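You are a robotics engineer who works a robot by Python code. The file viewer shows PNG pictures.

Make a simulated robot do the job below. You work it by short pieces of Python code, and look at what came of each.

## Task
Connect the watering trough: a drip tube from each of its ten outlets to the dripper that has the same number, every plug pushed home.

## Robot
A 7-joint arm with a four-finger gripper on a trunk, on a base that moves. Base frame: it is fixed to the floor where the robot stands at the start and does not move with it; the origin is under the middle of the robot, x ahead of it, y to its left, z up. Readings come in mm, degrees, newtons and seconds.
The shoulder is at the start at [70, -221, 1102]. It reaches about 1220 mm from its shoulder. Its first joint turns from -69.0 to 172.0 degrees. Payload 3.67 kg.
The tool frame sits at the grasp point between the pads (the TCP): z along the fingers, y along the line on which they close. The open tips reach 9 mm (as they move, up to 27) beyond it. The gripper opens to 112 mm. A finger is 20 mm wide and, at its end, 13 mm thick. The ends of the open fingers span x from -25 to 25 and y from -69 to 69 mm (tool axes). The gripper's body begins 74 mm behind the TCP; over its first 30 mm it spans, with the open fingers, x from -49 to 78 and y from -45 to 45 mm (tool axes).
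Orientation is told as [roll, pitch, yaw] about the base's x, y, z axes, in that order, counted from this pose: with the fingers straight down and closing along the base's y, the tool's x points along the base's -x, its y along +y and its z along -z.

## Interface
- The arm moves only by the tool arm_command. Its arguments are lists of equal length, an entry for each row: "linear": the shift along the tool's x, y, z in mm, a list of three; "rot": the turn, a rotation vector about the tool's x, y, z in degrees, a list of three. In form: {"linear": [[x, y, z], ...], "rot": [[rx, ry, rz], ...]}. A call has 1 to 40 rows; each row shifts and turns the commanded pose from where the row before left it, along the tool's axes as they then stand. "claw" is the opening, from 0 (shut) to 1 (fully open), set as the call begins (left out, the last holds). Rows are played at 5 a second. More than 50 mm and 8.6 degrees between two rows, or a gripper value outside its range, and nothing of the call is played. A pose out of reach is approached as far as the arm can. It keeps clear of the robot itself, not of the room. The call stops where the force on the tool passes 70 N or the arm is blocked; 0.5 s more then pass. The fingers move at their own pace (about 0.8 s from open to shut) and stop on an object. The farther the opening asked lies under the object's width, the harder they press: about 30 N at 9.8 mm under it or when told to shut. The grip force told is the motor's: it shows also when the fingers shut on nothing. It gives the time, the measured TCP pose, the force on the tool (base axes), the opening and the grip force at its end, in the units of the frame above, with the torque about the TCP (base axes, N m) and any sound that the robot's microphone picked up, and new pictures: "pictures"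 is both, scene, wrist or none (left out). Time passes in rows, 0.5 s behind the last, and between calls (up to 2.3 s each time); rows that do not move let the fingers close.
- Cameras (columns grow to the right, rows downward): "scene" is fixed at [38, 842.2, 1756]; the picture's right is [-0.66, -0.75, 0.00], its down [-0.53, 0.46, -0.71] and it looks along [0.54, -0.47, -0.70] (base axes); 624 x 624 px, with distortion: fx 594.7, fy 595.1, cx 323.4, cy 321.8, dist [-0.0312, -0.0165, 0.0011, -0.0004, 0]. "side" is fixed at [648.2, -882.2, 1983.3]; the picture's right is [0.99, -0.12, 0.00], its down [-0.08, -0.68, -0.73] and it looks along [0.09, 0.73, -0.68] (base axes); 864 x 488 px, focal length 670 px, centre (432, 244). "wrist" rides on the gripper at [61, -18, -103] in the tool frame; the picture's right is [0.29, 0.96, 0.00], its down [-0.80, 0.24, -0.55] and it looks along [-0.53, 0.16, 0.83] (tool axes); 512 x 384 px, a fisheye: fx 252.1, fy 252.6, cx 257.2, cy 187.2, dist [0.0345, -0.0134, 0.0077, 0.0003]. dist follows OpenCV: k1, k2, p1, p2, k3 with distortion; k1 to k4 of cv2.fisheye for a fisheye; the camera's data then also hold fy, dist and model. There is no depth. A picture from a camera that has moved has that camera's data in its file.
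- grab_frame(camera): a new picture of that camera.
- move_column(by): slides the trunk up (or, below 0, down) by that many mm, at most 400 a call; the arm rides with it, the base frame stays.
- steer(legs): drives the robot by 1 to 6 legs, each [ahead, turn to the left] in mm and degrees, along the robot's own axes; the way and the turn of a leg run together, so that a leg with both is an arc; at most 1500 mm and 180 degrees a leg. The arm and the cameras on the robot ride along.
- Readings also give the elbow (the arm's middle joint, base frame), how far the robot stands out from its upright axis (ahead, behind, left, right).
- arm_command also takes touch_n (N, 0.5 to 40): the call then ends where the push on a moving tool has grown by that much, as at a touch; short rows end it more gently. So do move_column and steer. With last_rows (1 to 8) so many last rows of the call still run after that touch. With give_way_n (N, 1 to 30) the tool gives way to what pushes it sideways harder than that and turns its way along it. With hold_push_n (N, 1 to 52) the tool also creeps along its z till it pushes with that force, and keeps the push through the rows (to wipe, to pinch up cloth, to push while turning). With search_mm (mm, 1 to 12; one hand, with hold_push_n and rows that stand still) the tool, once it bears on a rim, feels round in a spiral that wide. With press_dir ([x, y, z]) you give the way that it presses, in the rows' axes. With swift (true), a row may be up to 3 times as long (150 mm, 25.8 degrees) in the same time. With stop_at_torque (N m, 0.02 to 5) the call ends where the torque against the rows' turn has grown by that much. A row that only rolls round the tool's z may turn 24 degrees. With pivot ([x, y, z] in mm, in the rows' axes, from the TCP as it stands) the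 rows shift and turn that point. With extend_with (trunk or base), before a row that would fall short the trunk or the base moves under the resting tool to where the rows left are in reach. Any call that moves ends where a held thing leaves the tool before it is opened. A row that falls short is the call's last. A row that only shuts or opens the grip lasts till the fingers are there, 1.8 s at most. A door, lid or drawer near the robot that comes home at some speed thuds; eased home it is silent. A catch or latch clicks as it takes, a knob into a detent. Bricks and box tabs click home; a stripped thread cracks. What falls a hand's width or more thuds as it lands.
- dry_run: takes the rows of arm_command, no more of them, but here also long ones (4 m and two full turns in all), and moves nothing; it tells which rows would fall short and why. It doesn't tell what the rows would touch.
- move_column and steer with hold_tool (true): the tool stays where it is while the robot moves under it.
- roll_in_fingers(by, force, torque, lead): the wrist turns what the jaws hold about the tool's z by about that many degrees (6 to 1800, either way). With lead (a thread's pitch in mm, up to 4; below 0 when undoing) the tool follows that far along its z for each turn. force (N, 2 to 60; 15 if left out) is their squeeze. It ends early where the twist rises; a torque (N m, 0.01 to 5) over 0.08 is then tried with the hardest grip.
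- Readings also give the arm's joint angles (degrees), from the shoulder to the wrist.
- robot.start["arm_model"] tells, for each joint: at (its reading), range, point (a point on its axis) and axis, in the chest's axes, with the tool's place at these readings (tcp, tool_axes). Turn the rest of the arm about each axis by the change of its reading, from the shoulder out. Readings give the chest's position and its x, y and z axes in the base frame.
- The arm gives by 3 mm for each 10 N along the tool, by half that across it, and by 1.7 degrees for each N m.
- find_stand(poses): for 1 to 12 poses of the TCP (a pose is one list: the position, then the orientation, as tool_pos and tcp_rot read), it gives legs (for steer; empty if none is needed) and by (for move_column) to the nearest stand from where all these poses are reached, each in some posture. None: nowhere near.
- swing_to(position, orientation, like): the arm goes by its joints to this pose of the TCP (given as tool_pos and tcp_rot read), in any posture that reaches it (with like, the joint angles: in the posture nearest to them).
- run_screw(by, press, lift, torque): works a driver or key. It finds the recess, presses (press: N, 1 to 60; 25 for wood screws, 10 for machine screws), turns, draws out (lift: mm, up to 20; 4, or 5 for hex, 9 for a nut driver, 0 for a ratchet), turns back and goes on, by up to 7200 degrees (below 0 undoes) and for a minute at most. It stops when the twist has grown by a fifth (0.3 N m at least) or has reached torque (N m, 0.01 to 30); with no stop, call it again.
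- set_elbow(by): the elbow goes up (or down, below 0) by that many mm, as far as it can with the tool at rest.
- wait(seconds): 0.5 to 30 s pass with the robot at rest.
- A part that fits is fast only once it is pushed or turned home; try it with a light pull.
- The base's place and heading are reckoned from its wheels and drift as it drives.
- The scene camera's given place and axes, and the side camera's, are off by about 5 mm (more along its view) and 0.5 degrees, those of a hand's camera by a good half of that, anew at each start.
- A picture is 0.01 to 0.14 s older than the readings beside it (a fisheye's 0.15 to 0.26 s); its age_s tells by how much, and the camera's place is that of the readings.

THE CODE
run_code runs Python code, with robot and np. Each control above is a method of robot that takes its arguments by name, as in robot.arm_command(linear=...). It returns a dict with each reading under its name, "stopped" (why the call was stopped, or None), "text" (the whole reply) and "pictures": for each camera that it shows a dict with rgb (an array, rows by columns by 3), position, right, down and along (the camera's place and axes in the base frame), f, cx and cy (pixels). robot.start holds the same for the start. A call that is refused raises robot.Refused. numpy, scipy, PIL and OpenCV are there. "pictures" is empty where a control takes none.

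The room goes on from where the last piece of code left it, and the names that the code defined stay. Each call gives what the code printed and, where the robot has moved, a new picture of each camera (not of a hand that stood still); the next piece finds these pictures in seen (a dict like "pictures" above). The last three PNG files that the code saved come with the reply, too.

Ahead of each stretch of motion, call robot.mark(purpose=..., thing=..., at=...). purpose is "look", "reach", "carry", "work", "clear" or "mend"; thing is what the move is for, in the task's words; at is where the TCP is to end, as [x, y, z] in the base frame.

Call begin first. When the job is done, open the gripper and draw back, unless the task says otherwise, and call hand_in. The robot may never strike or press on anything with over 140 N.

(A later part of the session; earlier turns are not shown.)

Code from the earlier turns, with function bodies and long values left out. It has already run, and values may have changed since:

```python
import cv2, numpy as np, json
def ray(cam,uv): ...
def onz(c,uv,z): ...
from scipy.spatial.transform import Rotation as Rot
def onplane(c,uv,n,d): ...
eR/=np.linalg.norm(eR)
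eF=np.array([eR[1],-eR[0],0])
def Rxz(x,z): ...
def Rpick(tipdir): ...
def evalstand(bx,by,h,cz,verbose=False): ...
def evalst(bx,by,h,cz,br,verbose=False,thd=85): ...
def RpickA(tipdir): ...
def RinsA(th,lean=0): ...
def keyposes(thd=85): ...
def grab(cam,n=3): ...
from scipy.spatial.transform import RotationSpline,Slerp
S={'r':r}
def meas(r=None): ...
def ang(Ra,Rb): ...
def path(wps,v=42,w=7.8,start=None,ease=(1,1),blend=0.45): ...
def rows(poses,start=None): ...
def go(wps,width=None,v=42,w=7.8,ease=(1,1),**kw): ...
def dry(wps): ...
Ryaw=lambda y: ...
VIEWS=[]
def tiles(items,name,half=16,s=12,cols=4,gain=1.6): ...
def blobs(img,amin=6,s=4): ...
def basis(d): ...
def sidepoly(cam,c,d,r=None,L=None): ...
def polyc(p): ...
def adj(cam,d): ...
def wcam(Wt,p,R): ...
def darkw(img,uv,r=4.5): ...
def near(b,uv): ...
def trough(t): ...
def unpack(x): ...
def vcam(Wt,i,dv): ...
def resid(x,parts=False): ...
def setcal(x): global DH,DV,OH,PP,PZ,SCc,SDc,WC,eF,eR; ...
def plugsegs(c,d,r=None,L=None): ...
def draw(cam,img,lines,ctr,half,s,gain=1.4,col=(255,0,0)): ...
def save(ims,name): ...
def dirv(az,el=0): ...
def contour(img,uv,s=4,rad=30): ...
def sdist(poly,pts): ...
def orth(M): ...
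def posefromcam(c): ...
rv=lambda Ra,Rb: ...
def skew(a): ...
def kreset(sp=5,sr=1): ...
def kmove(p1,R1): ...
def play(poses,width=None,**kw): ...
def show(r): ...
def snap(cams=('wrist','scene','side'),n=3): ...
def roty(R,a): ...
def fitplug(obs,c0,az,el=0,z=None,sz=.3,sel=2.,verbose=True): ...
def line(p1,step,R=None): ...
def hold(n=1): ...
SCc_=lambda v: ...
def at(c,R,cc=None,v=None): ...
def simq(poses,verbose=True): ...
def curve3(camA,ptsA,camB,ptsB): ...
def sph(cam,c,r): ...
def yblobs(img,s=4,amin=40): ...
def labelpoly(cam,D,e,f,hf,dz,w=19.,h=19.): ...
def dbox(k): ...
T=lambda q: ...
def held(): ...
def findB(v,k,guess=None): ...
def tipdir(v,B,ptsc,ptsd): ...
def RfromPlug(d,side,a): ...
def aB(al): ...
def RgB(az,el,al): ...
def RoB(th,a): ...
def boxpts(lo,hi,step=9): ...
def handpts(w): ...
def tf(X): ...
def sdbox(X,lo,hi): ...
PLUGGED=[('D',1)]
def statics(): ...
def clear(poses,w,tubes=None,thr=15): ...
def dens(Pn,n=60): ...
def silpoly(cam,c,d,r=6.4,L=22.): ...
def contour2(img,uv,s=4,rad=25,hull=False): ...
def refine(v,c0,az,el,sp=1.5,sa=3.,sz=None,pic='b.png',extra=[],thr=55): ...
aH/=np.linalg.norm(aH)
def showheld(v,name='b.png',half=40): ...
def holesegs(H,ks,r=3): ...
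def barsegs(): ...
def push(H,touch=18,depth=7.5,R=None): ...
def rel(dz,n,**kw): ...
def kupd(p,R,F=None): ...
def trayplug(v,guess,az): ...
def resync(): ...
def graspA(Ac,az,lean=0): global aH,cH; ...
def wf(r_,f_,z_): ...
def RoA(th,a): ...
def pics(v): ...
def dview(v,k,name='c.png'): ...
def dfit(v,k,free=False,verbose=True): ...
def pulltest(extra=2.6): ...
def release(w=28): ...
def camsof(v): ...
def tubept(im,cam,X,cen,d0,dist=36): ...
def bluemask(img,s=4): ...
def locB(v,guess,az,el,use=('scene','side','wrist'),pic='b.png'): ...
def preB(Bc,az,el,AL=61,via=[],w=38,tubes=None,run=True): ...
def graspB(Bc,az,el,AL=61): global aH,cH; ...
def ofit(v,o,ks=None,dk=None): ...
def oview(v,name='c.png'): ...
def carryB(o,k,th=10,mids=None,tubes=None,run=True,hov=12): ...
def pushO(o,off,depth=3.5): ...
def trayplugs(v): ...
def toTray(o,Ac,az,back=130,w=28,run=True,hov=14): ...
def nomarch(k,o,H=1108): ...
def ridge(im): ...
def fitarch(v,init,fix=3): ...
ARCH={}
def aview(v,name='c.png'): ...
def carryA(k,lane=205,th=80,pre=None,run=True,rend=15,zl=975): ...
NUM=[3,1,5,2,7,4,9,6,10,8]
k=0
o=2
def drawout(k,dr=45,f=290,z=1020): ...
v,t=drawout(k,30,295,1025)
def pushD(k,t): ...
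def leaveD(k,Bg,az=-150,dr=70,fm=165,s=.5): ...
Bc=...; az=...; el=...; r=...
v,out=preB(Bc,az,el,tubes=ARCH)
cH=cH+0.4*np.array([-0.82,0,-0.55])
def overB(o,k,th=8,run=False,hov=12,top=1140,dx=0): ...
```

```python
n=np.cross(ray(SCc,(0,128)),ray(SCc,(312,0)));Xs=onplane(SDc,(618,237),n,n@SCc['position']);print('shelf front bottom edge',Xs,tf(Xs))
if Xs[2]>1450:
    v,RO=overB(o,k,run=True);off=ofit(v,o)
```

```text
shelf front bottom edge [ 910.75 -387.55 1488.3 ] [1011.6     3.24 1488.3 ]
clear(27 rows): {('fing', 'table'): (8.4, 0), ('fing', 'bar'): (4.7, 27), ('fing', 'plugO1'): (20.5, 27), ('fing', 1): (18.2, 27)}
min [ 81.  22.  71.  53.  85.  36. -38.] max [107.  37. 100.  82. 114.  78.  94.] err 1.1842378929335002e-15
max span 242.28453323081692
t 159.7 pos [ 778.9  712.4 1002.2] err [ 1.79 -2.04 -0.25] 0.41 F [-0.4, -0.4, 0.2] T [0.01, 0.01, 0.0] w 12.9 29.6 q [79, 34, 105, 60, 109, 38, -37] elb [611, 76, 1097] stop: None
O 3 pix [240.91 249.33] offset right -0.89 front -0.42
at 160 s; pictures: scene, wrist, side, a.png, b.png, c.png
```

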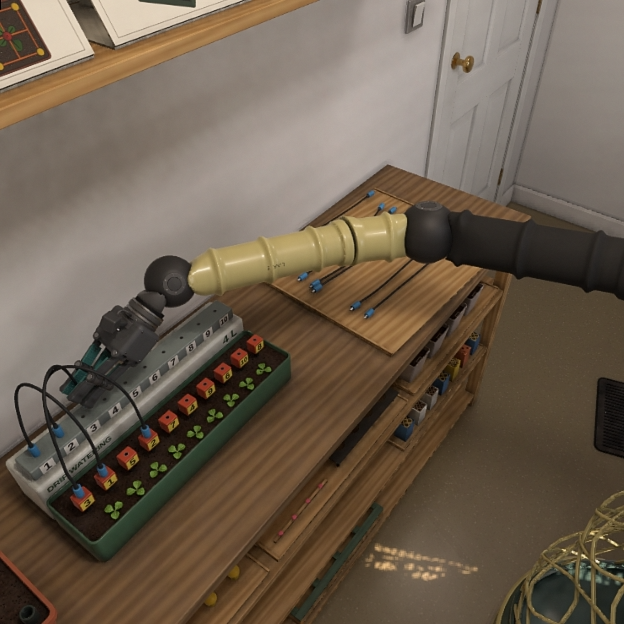

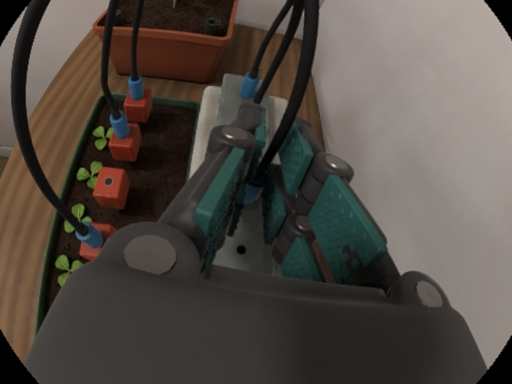

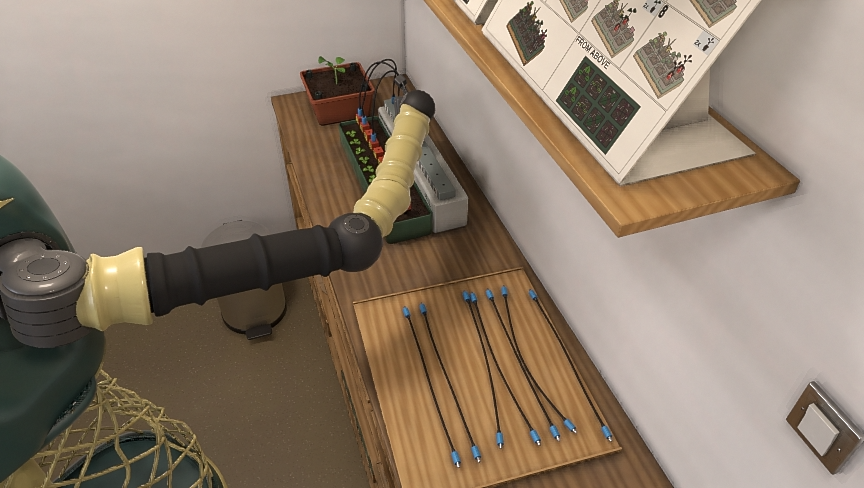

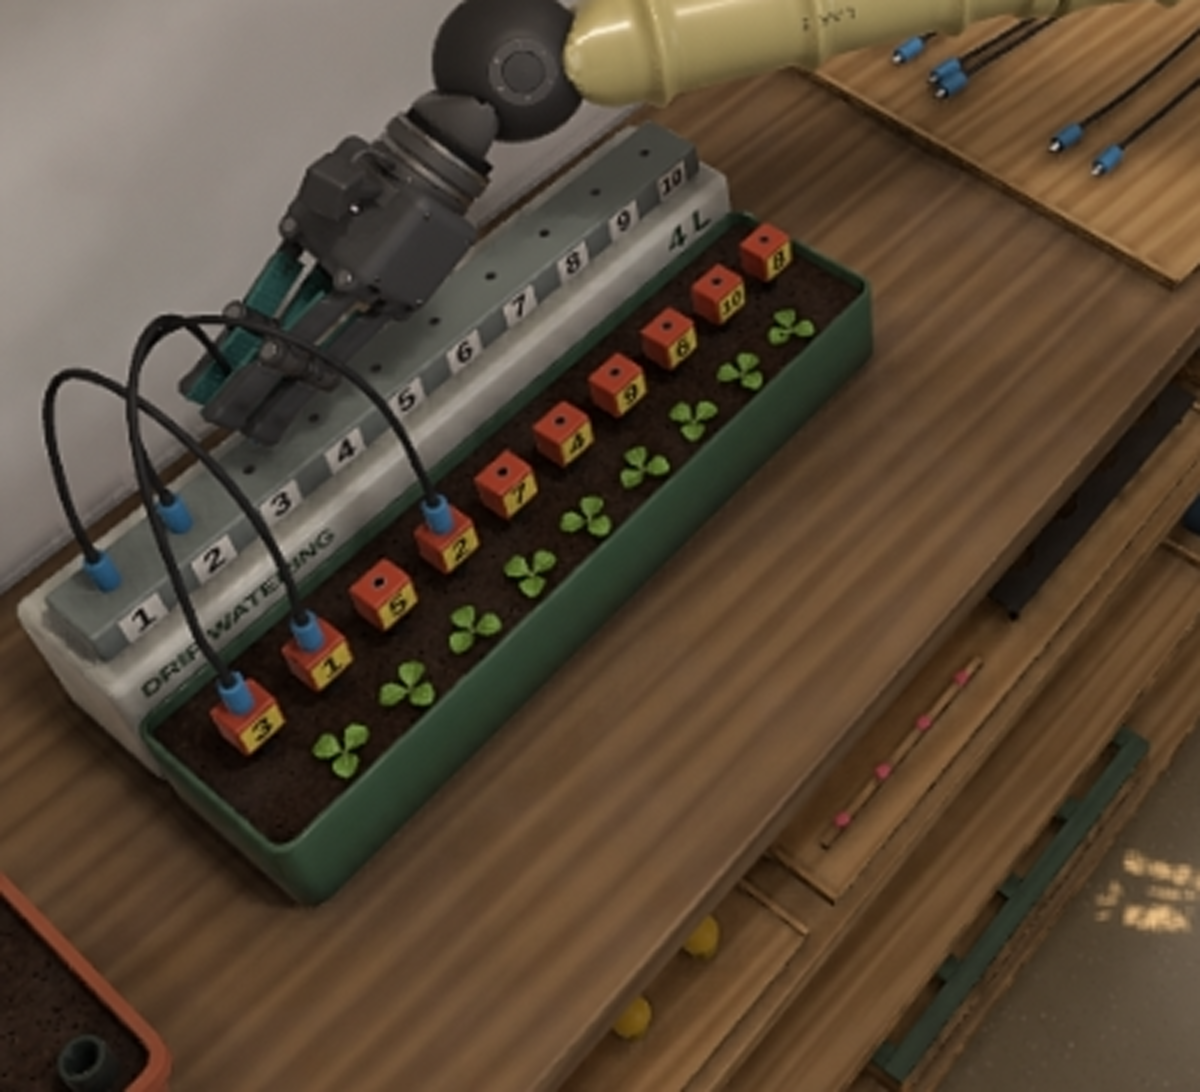

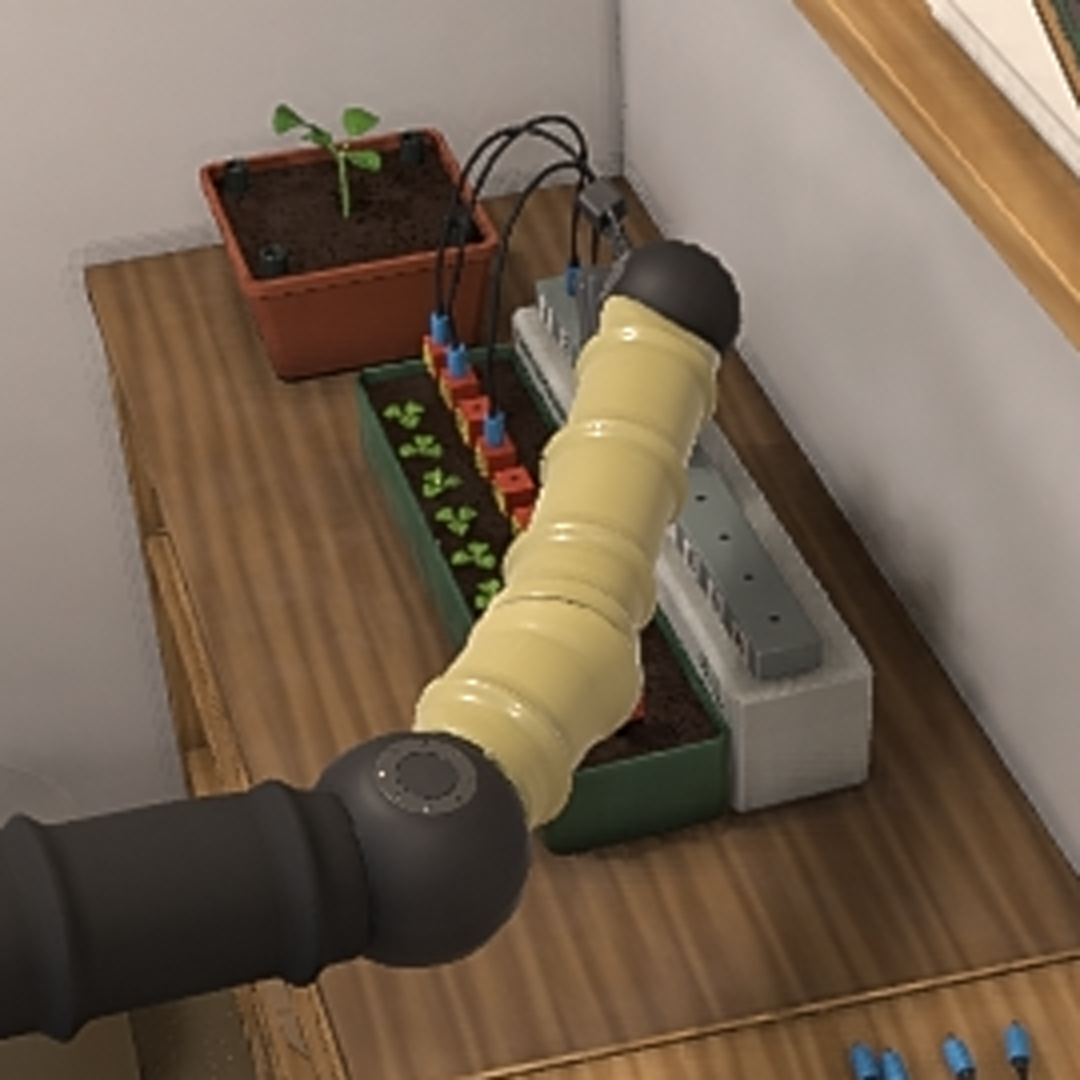

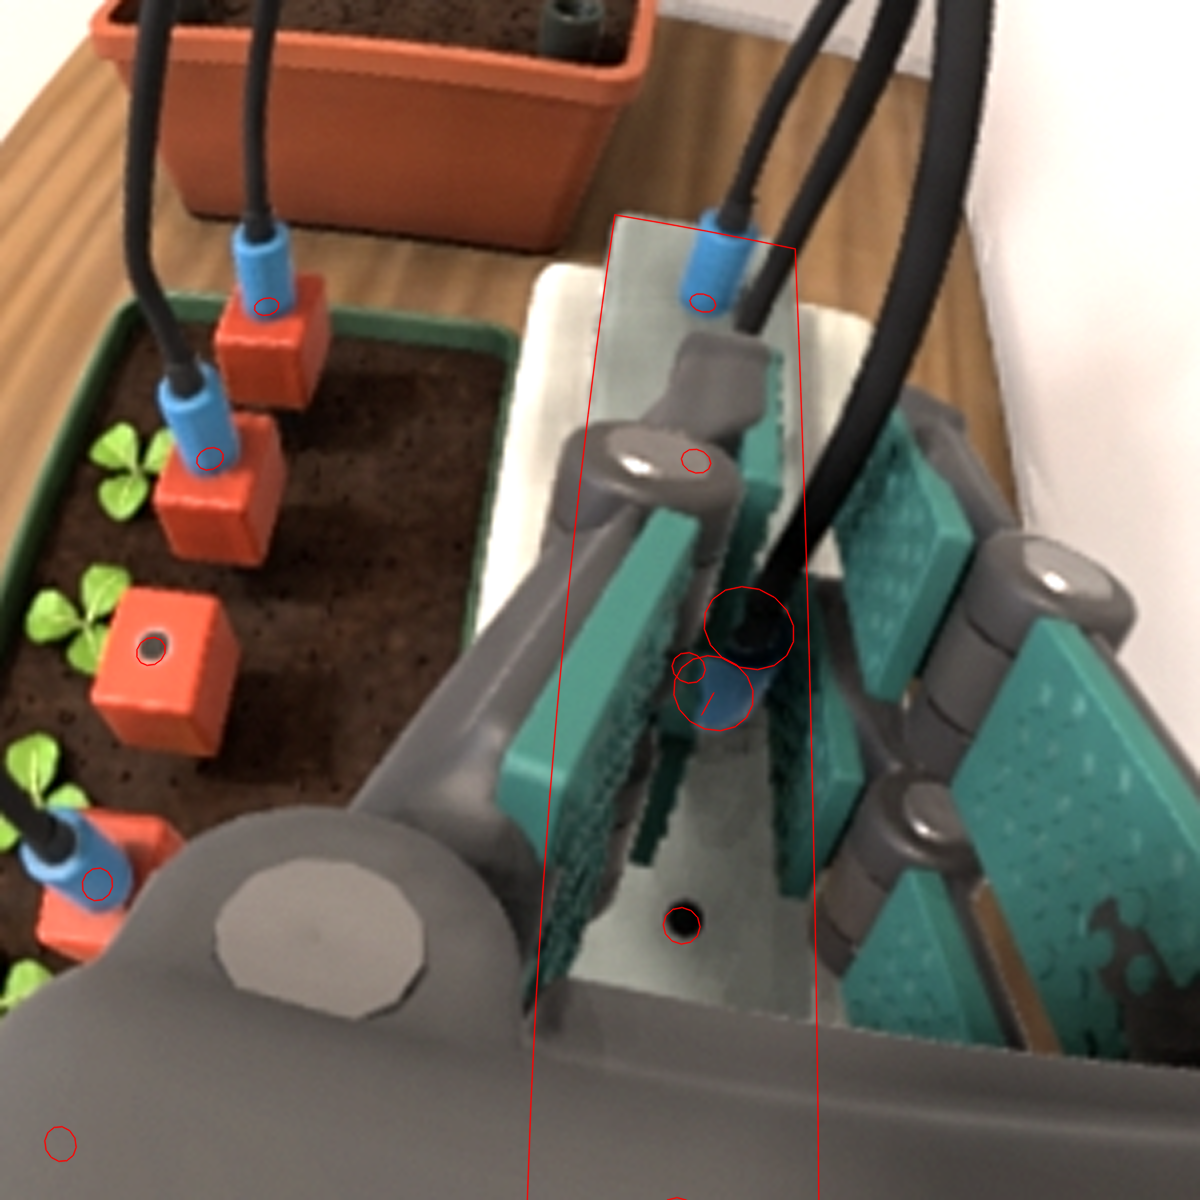

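```python
def finishO(o,off,nxt=None,az0=98,**kw):
    global r
    if nxt is not None: Ac,az=trayplug(VIEWS[-1],nxt,az0)
    r=pushO(o,off)
    if 'snap' not in r['text']: print('NO SNAP');return
    r=pulltest(3.0);PLUGGED.append(('O',o))
    robot.mark(purpose='clear',thing='plug in outlet %d'%(o+1),at=[float(t) for t in S['p']-130*S['R'][:,2]])
    release()
    if nxt is not None: return toTray(o,Ac,az,**kw)
v,Ac,az=finishO(o,off[0],PP[2],back=110)
```

```text
plug [712.93 107.75 833.88  99.75  -0.  ] res 0.25 59
t 162.9 pos [776.  725.  984.8] err [ 1.27 -2.09  7.86] 0.71 F [0.5, -0.7, 13.4] T [0.08, -0.08, -0.02] w 12.9 29.3 q [77, 32, 106, 58, 109, 37, -39] elb [603, 87, 1084] stop: None
    heard: snap
plug centre: right 2.1 front -1.1 up 11.5 F right 0.8 front -0.3 up 13.4
t 163.7 pos [774.8 725.9 985.3] err [ 0.07 -1.19 -2.5 ] 0.2 F [-0.7, -1.6, -5.4] T [-0.13, -0.03, -0.02] w 12.9 30.0 q [78, 32, 105, 58, 109, 38, -38] elb [605, 89, 1089] stop: None
pull 5.4 N, rose 0.5
t 165.3 pos [773.9 725.9 986.3] err [-0.84 -1.18 -1.5 ] 0.28 F [0.4, 0.1, 0.3] T [0.03, 0.02, 0.02] w 27.9 0.0 q [78, 32, 105, 58, 109, 38, -38] elb [605, 89, 1089] stop: None
    mean force: [0.42, 0.04, -0.41]
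clear(21 rows): {('fing', 'bar'): (6.4, 0), ('fing', 'plugO2'): (6.7, 1)}
min [ 78.  33.  74.  59.  87.  37. -37.] max [ 98.  84. 105. 112. 109.  85. -20.] err 1.3263464400855204e-15
t 170.0 pos [719.6  88.6 869. ] err [ 3.28  0.57 -1.2 ] 0.27 F [0.2, -0.4, -0.2] T [0.01, 0.04, -0.01] w 27.9 0.0 q [89, 84, 81, 111, 87, 81, -25] elb [556, -361, 1167] stop: None
refined [713.21 108.8  834.71 100.74  -0.17  -0.  ] shift [0.28 1.05 0.11] res 0.26
in tool [20.54 -2.7  34.26]
at 170 s; pictures: scene, wrist, side, a.png, b.png, c.png
```

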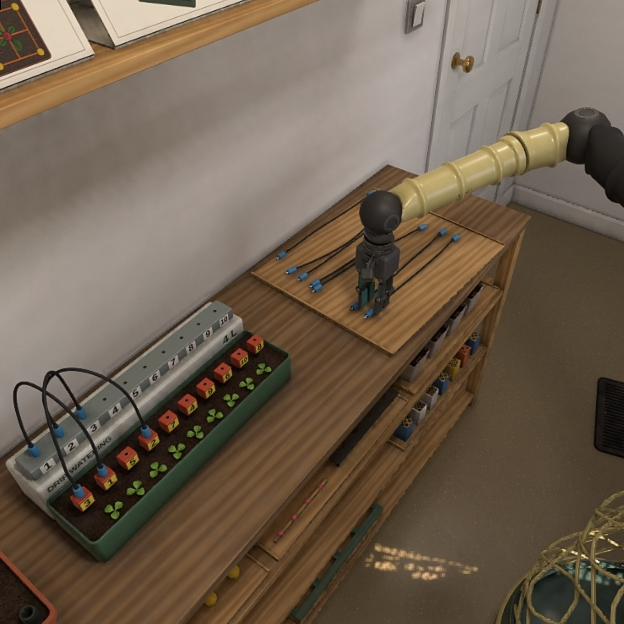

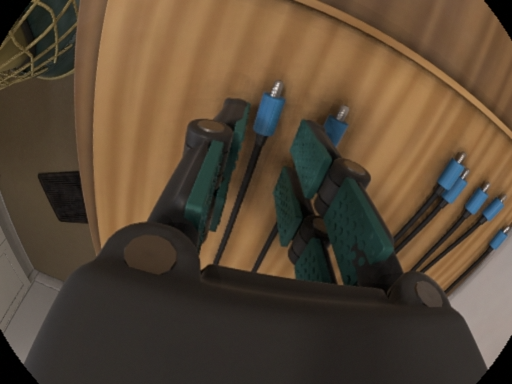

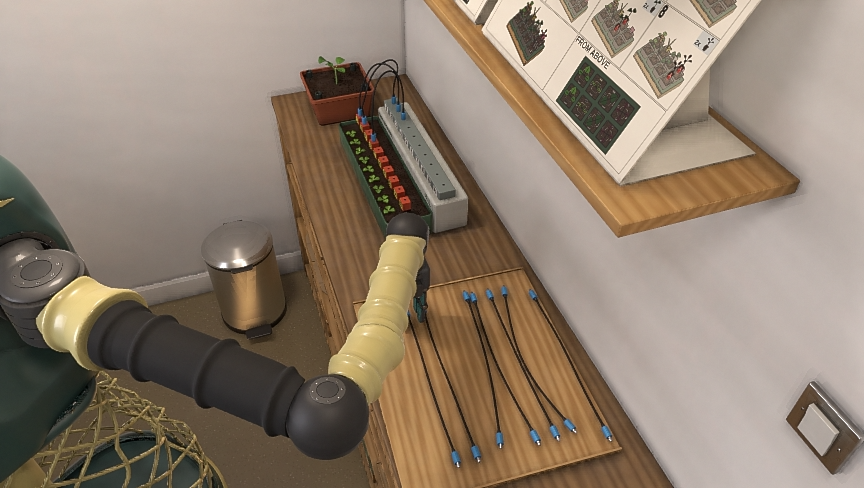

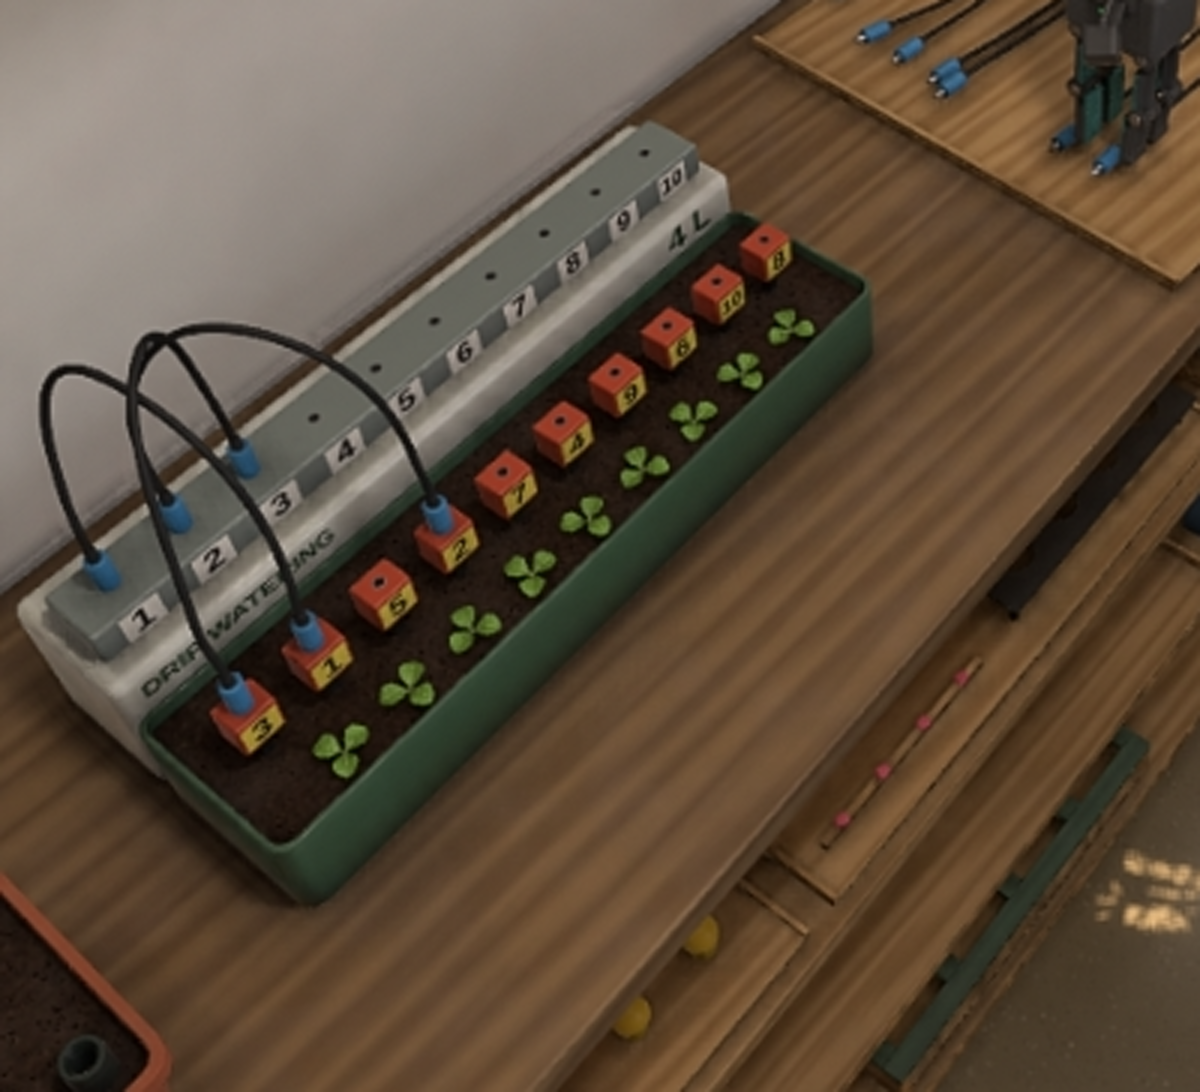

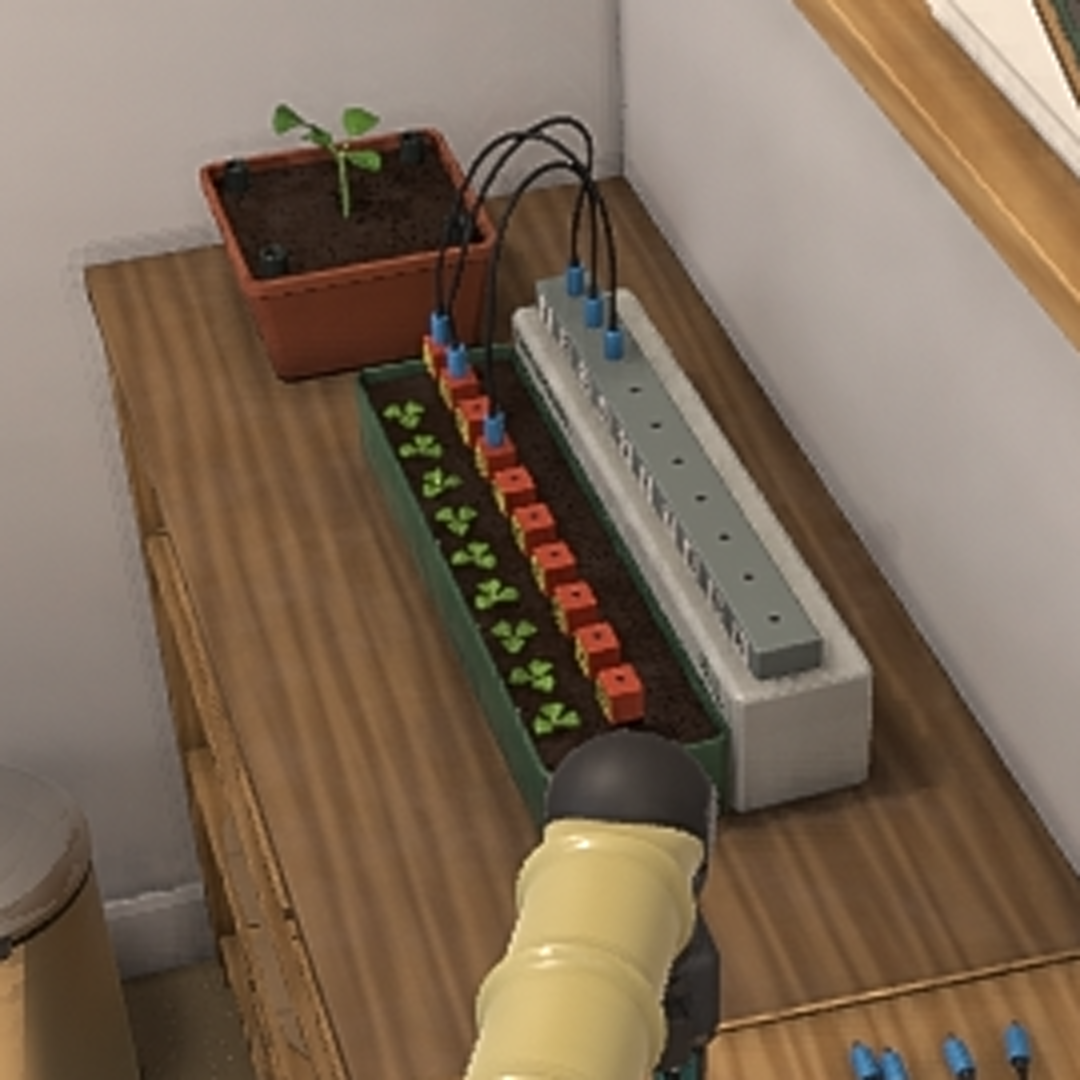

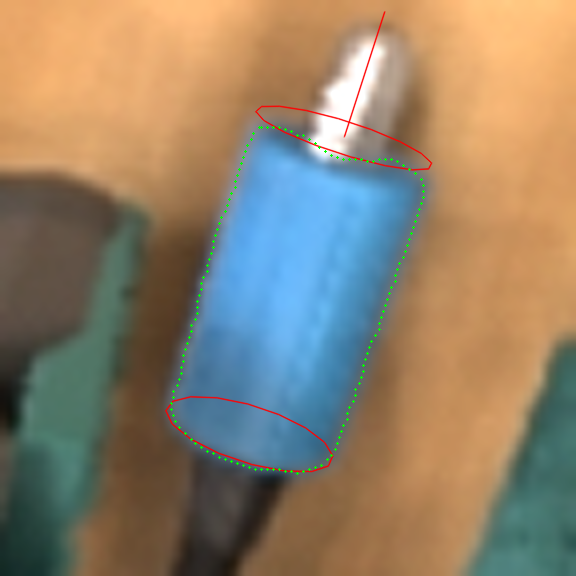

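```python
def refit(v,new=None):
    if new: ARCH[new[1]]=nomarch(*new,H=1098)
    for oo in ARCH: ARCH[oo]=fitarch(v,ARCH[oo])
refit(v,(0,2))
def carryA(k,far=(-25,290,1040),th=80,pre=None,run=True,sfar=1.):
    RD=RoA(th,aH);Rm=Slerp([0,1],Rot.from_matrix([S['R'],RD]));rk=tf(DH[k])[0];r0,f0,_=tf(held())
    if pre is None: pre=[(wf(r0*.6+.4*(rk+far[0]),max(f0*.55+.45*far[1],170),965),.35)]
    wps=[at(held()+[-5,15,45],S['R'],v=25)]+[at(m,Rm(s).as_matrix()) for m,s in pre]+[at(wf(rk+far[0],far[1],far[2]),Rm(sfar).as_matrix()),at(DH[k]+45*eF+[0,0,39],RD),at(DH[k]+[0,0,27],RD,v=18)]
    clear(path(wps,v=34),13,ARCH);simq(path(wps));dry(wps)
    if not run:return
    robot.mark(purpose='carry',thing='drip tube, first plug to dripper %d'%NUM[k],at=[float(t) for t in DH[k]+[0,0,11]-RD@cH])
    r=go(wps,v=34)
    v=snap();pics(v);dview(v,k);t=dfit(v,k)
    b=blobs(v['side']['rgb'],10);b=[tf(onz(SDc,q[:2],835)) for q in b];print('B?',[q.round() for q in b if q[1]>55 and q[0]<460])
    return v,t
graspA(Ac,az)
k=5;o=3
carryA(k,run=False)
```

```text
t 170.8 pos [716.4  88.4 857.3] err [-0.54 -0.75  1.1 ] 0.39 F [0.4, -0.7, 0.4] T [-0.01, -0.02, 0.02] w 27.9 0.0 q [89, 84, 80, 111, 86, 80, -26] elb [562, -355, 1168] stop: None
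refined [710.87 109.66 834.49 100.61   0.11  -0.34] shift [-2.35  0.86 -0.11] res 0.25
in tool [20.95 -1.95 22.09] [1. 0. 0.]
t 171.4 pos [717.5  88.9 856.7] err [ 0.76 -0.52  0.15] 0.27 F [0.5, -0.5, 0.0] T [0.01, 0.0, 0.01] w 12.6 29.7 q [89, 84, 80, 111, 86, 80, -26] elb [561, -359, 1166] stop: None
    mean force: [-0.16, 0.08, -0.11]
clear(31 rows): {('fing', 'table'): (9.1, 0)}
min [ 90.  -3.  20. 100.  27.  80. -28.] max [128.  84.  81. 128.  87. 108. -14.] err 1.1368683772161603e-15
every row is in reach
at 171 s; pictures: scene, wrist, side, b.png
```

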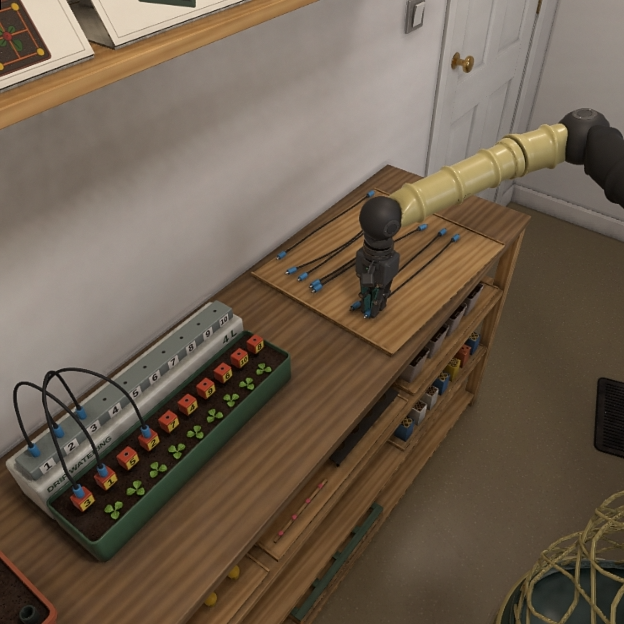

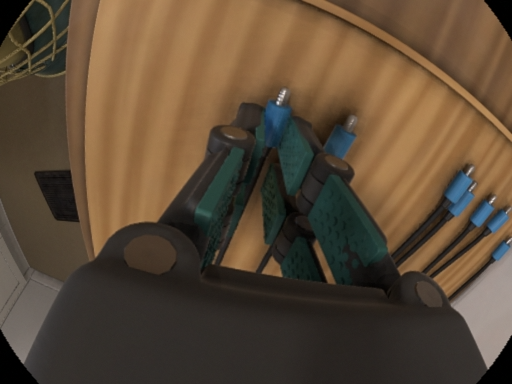

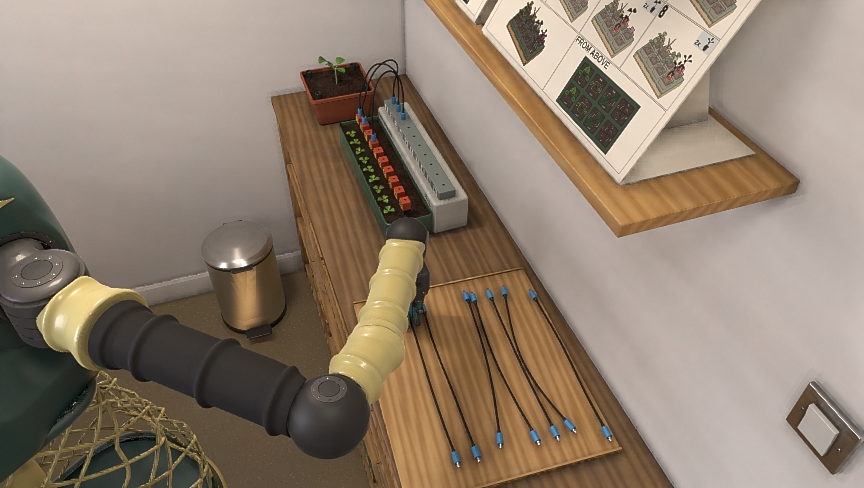

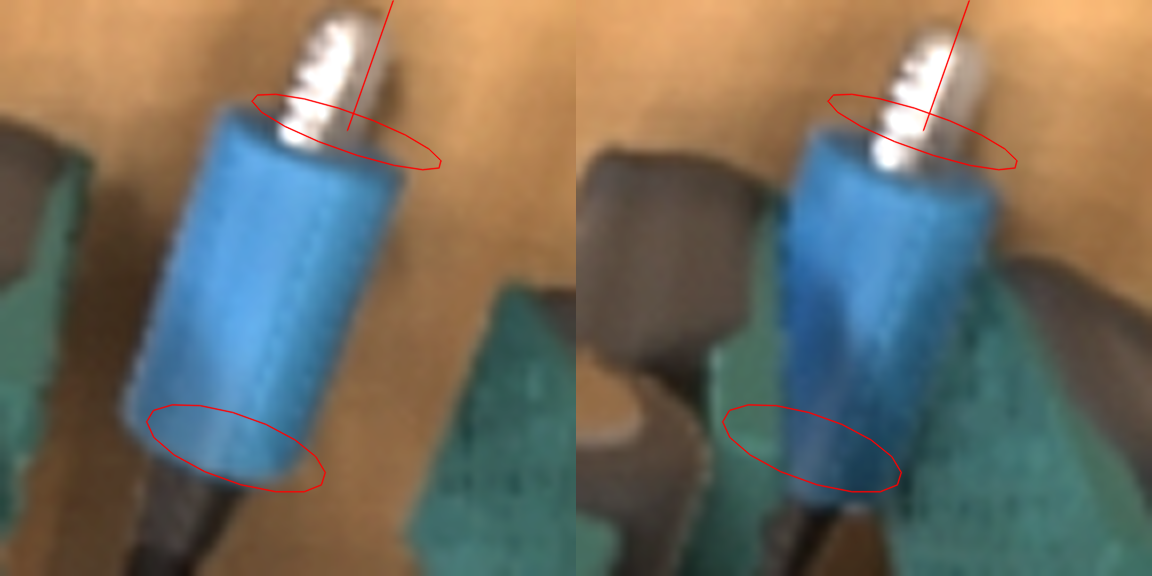

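```python
cH=np.array([19.7,0,21.8])
v,t=carryA(k)
```

```text
clear(31 rows): {('fing', 'table'): (9.1, 0)}
min [ 90.  -3.  20. 100.  27.  80. -28.] max [128.  84.  81. 128.  87. 108. -14.] err 1.3263464400855204e-15
every row is in reach
t 177.9 pos [683.5 570.7 971.5] err [ 0.46 -0.07 -0.12] 0.33 F [-0.1, -0.2, 0.2] T [0.01, 0.01, 0.04] w 12.6 29.6 q [119, 1, 15, 100, 31, 79, -22] elb [438, 262, 1397] stop: None
labels [3, 4, 5, 6, 7] offset right 0.62 front -0.25 up -0.94 [ 0.13  0.02 -0.27  0.32 -0.03] res 0.14
B? [array([150., 132., 835.])]
at 178 s; pictures: scene, wrist, side, a.png, b.png, c.png
```

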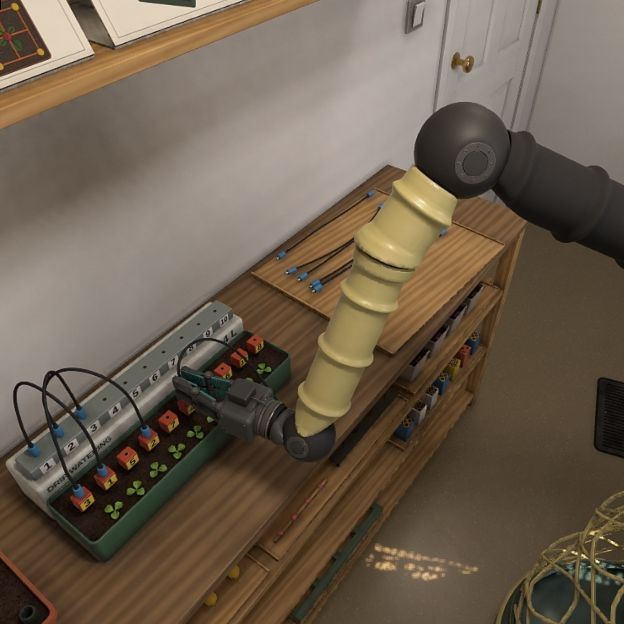

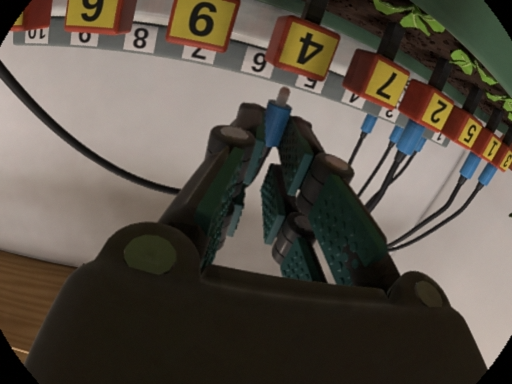

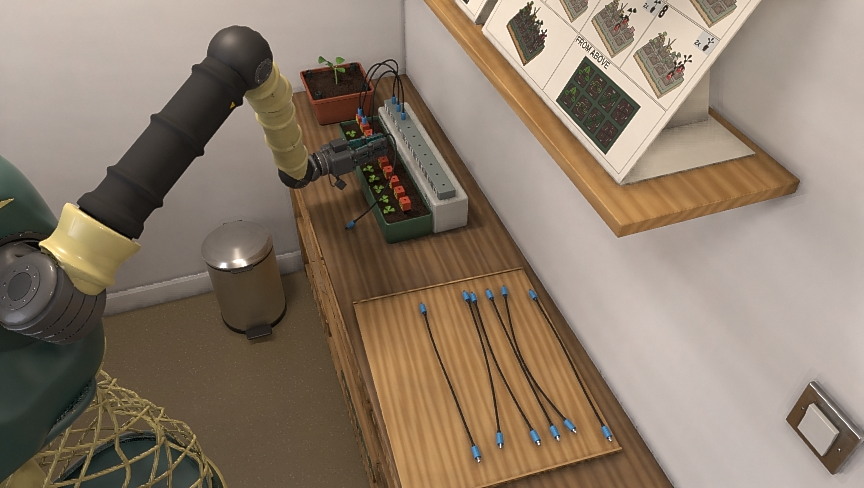

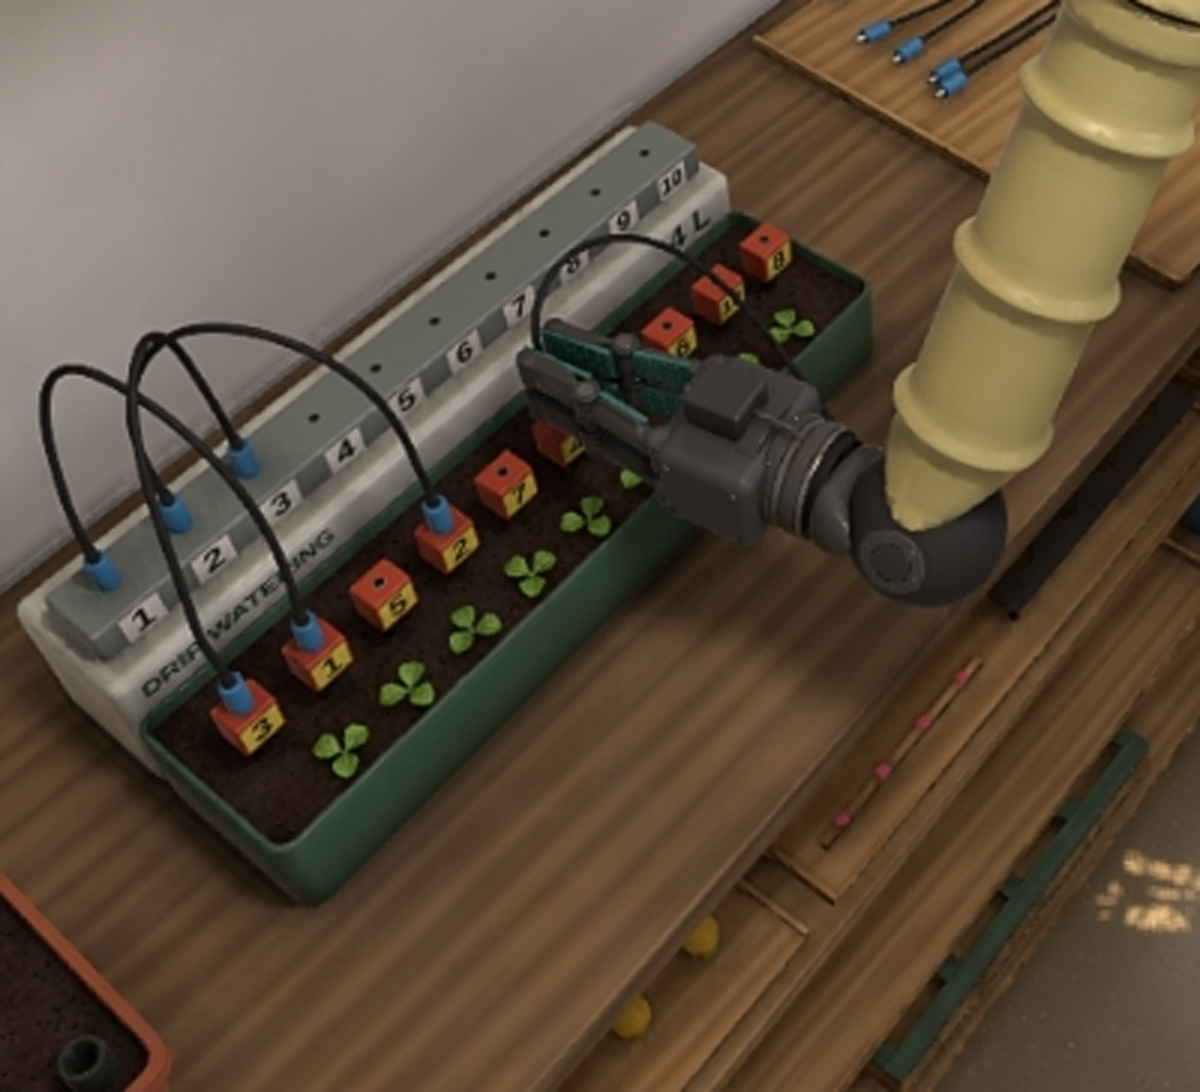

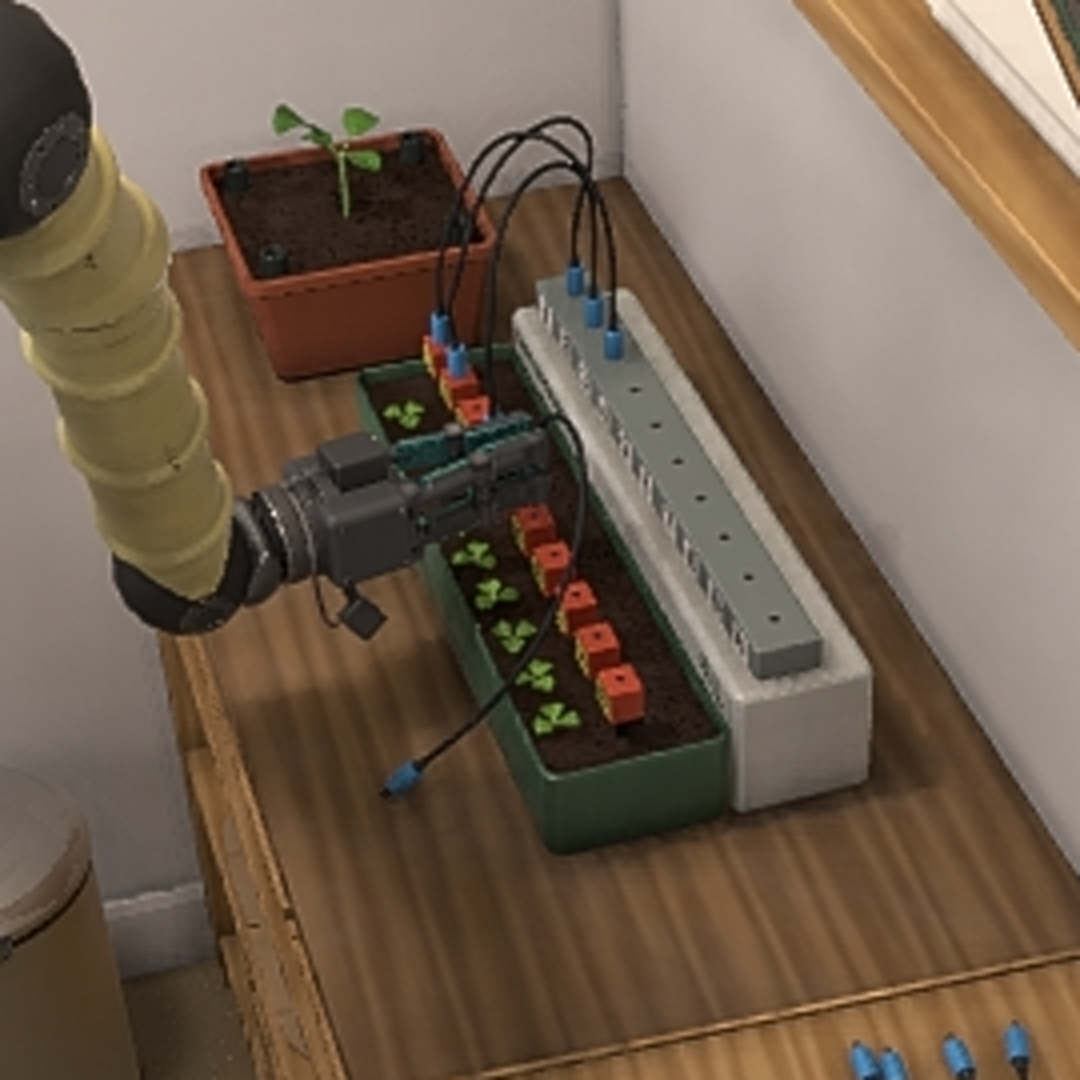

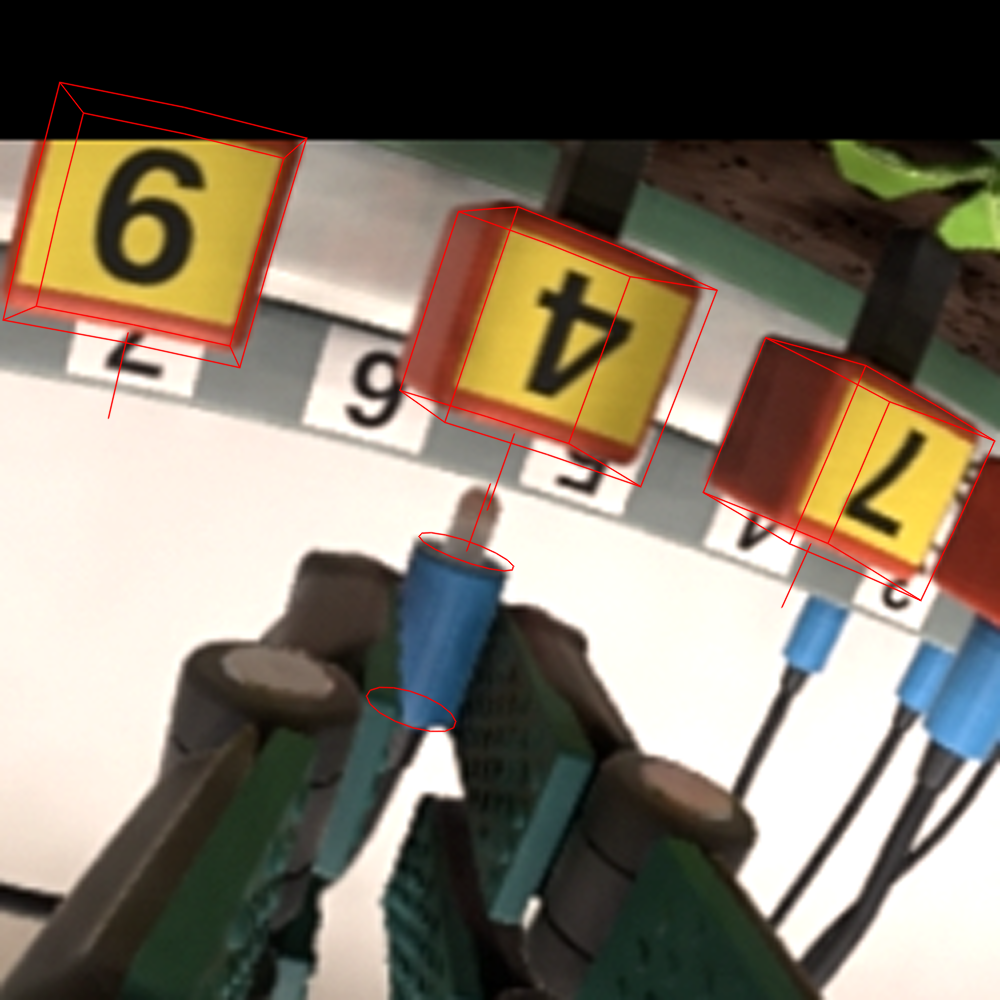

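```python
if pushD(k,t-0.3*eR):
    r=pulltest(2.2)
    v,(Bc,az,el)=leaveD(k,wf(152,133,835),-180,dr=50)
```

```text
t 180.9 pos [683.1 570.5 953.8] err [-0.17 -0.46  6.6 ] 0.87 F [1.3, -2.8, 15.0] T [0.05, -0.47, -0.07] w 12.6 29.8 q [117, 1, 14, 98, 31, 81, -21] elb [442, 275, 1383] stop: None
    heard: snap
plug centre: right 0.5 front -0.0 up 10.4 F right 3.0 front -0.7 up 15.0
t 181.7 pos [683.5 570.7 954.2] err [ 0.24 -0.26 -1.8 ] 0.29 F [2.2, -2.8, -2.5] T [-0.03, -0.07, -0.06] w 12.6 29.8 q [118, 1, 14, 99, 31, 80, -22] elb [440, 272, 1385] stop: None
pull 2.5 N, rose 0.4
t 183.2 pos [684.6 571.  954.4] err [ 1.37 -0.   -1.57] 0.31 F [-0.1, 0.5, -0.1] T [0.02, 0.0, -0.02] w 28.3 0.1 q [118, 1, 14, 99, 31, 80, -21] elb [444, 270, 1387] stop: None
    mean force: [-0.03, -0.16, -1.02]
clear(14 rows): {('fing', 'd4'): (7.2, 0), ('fing', 'd5'): (4.4, 0), ('fing', 'd6'): (5.6, 0), ('fing', 'plugD5'): (7.8, 1)}
min [118.   2.  15. 100.  31.  81. -22.] max [122.  14.  43. 105.  80.  93.  16.] err 1.2316074086508404e-15
t 186.4 pos [ 550.1  492.1 1000.3] err [-2.53 -2.91  0.3 ] 0.3 F [0.8, -0.4, -0.2] T [0.0, 0.01, -0.01] w 28.3 0.1 q [120, 18, 47, 104, 76, 94, 16] elb [520, 164, 1400] stop: None
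seen by ['side', 'wrist'] [ 602.78  424.62  833.16 -182.15  -35.38    0.01   -0.27   -0.32   -0.13] trough coords [152.46 131.01 833.16] tip z 821.5839715036483
at 186 s; pictures: scene, wrist, side, a.png, b.png, c.png
```

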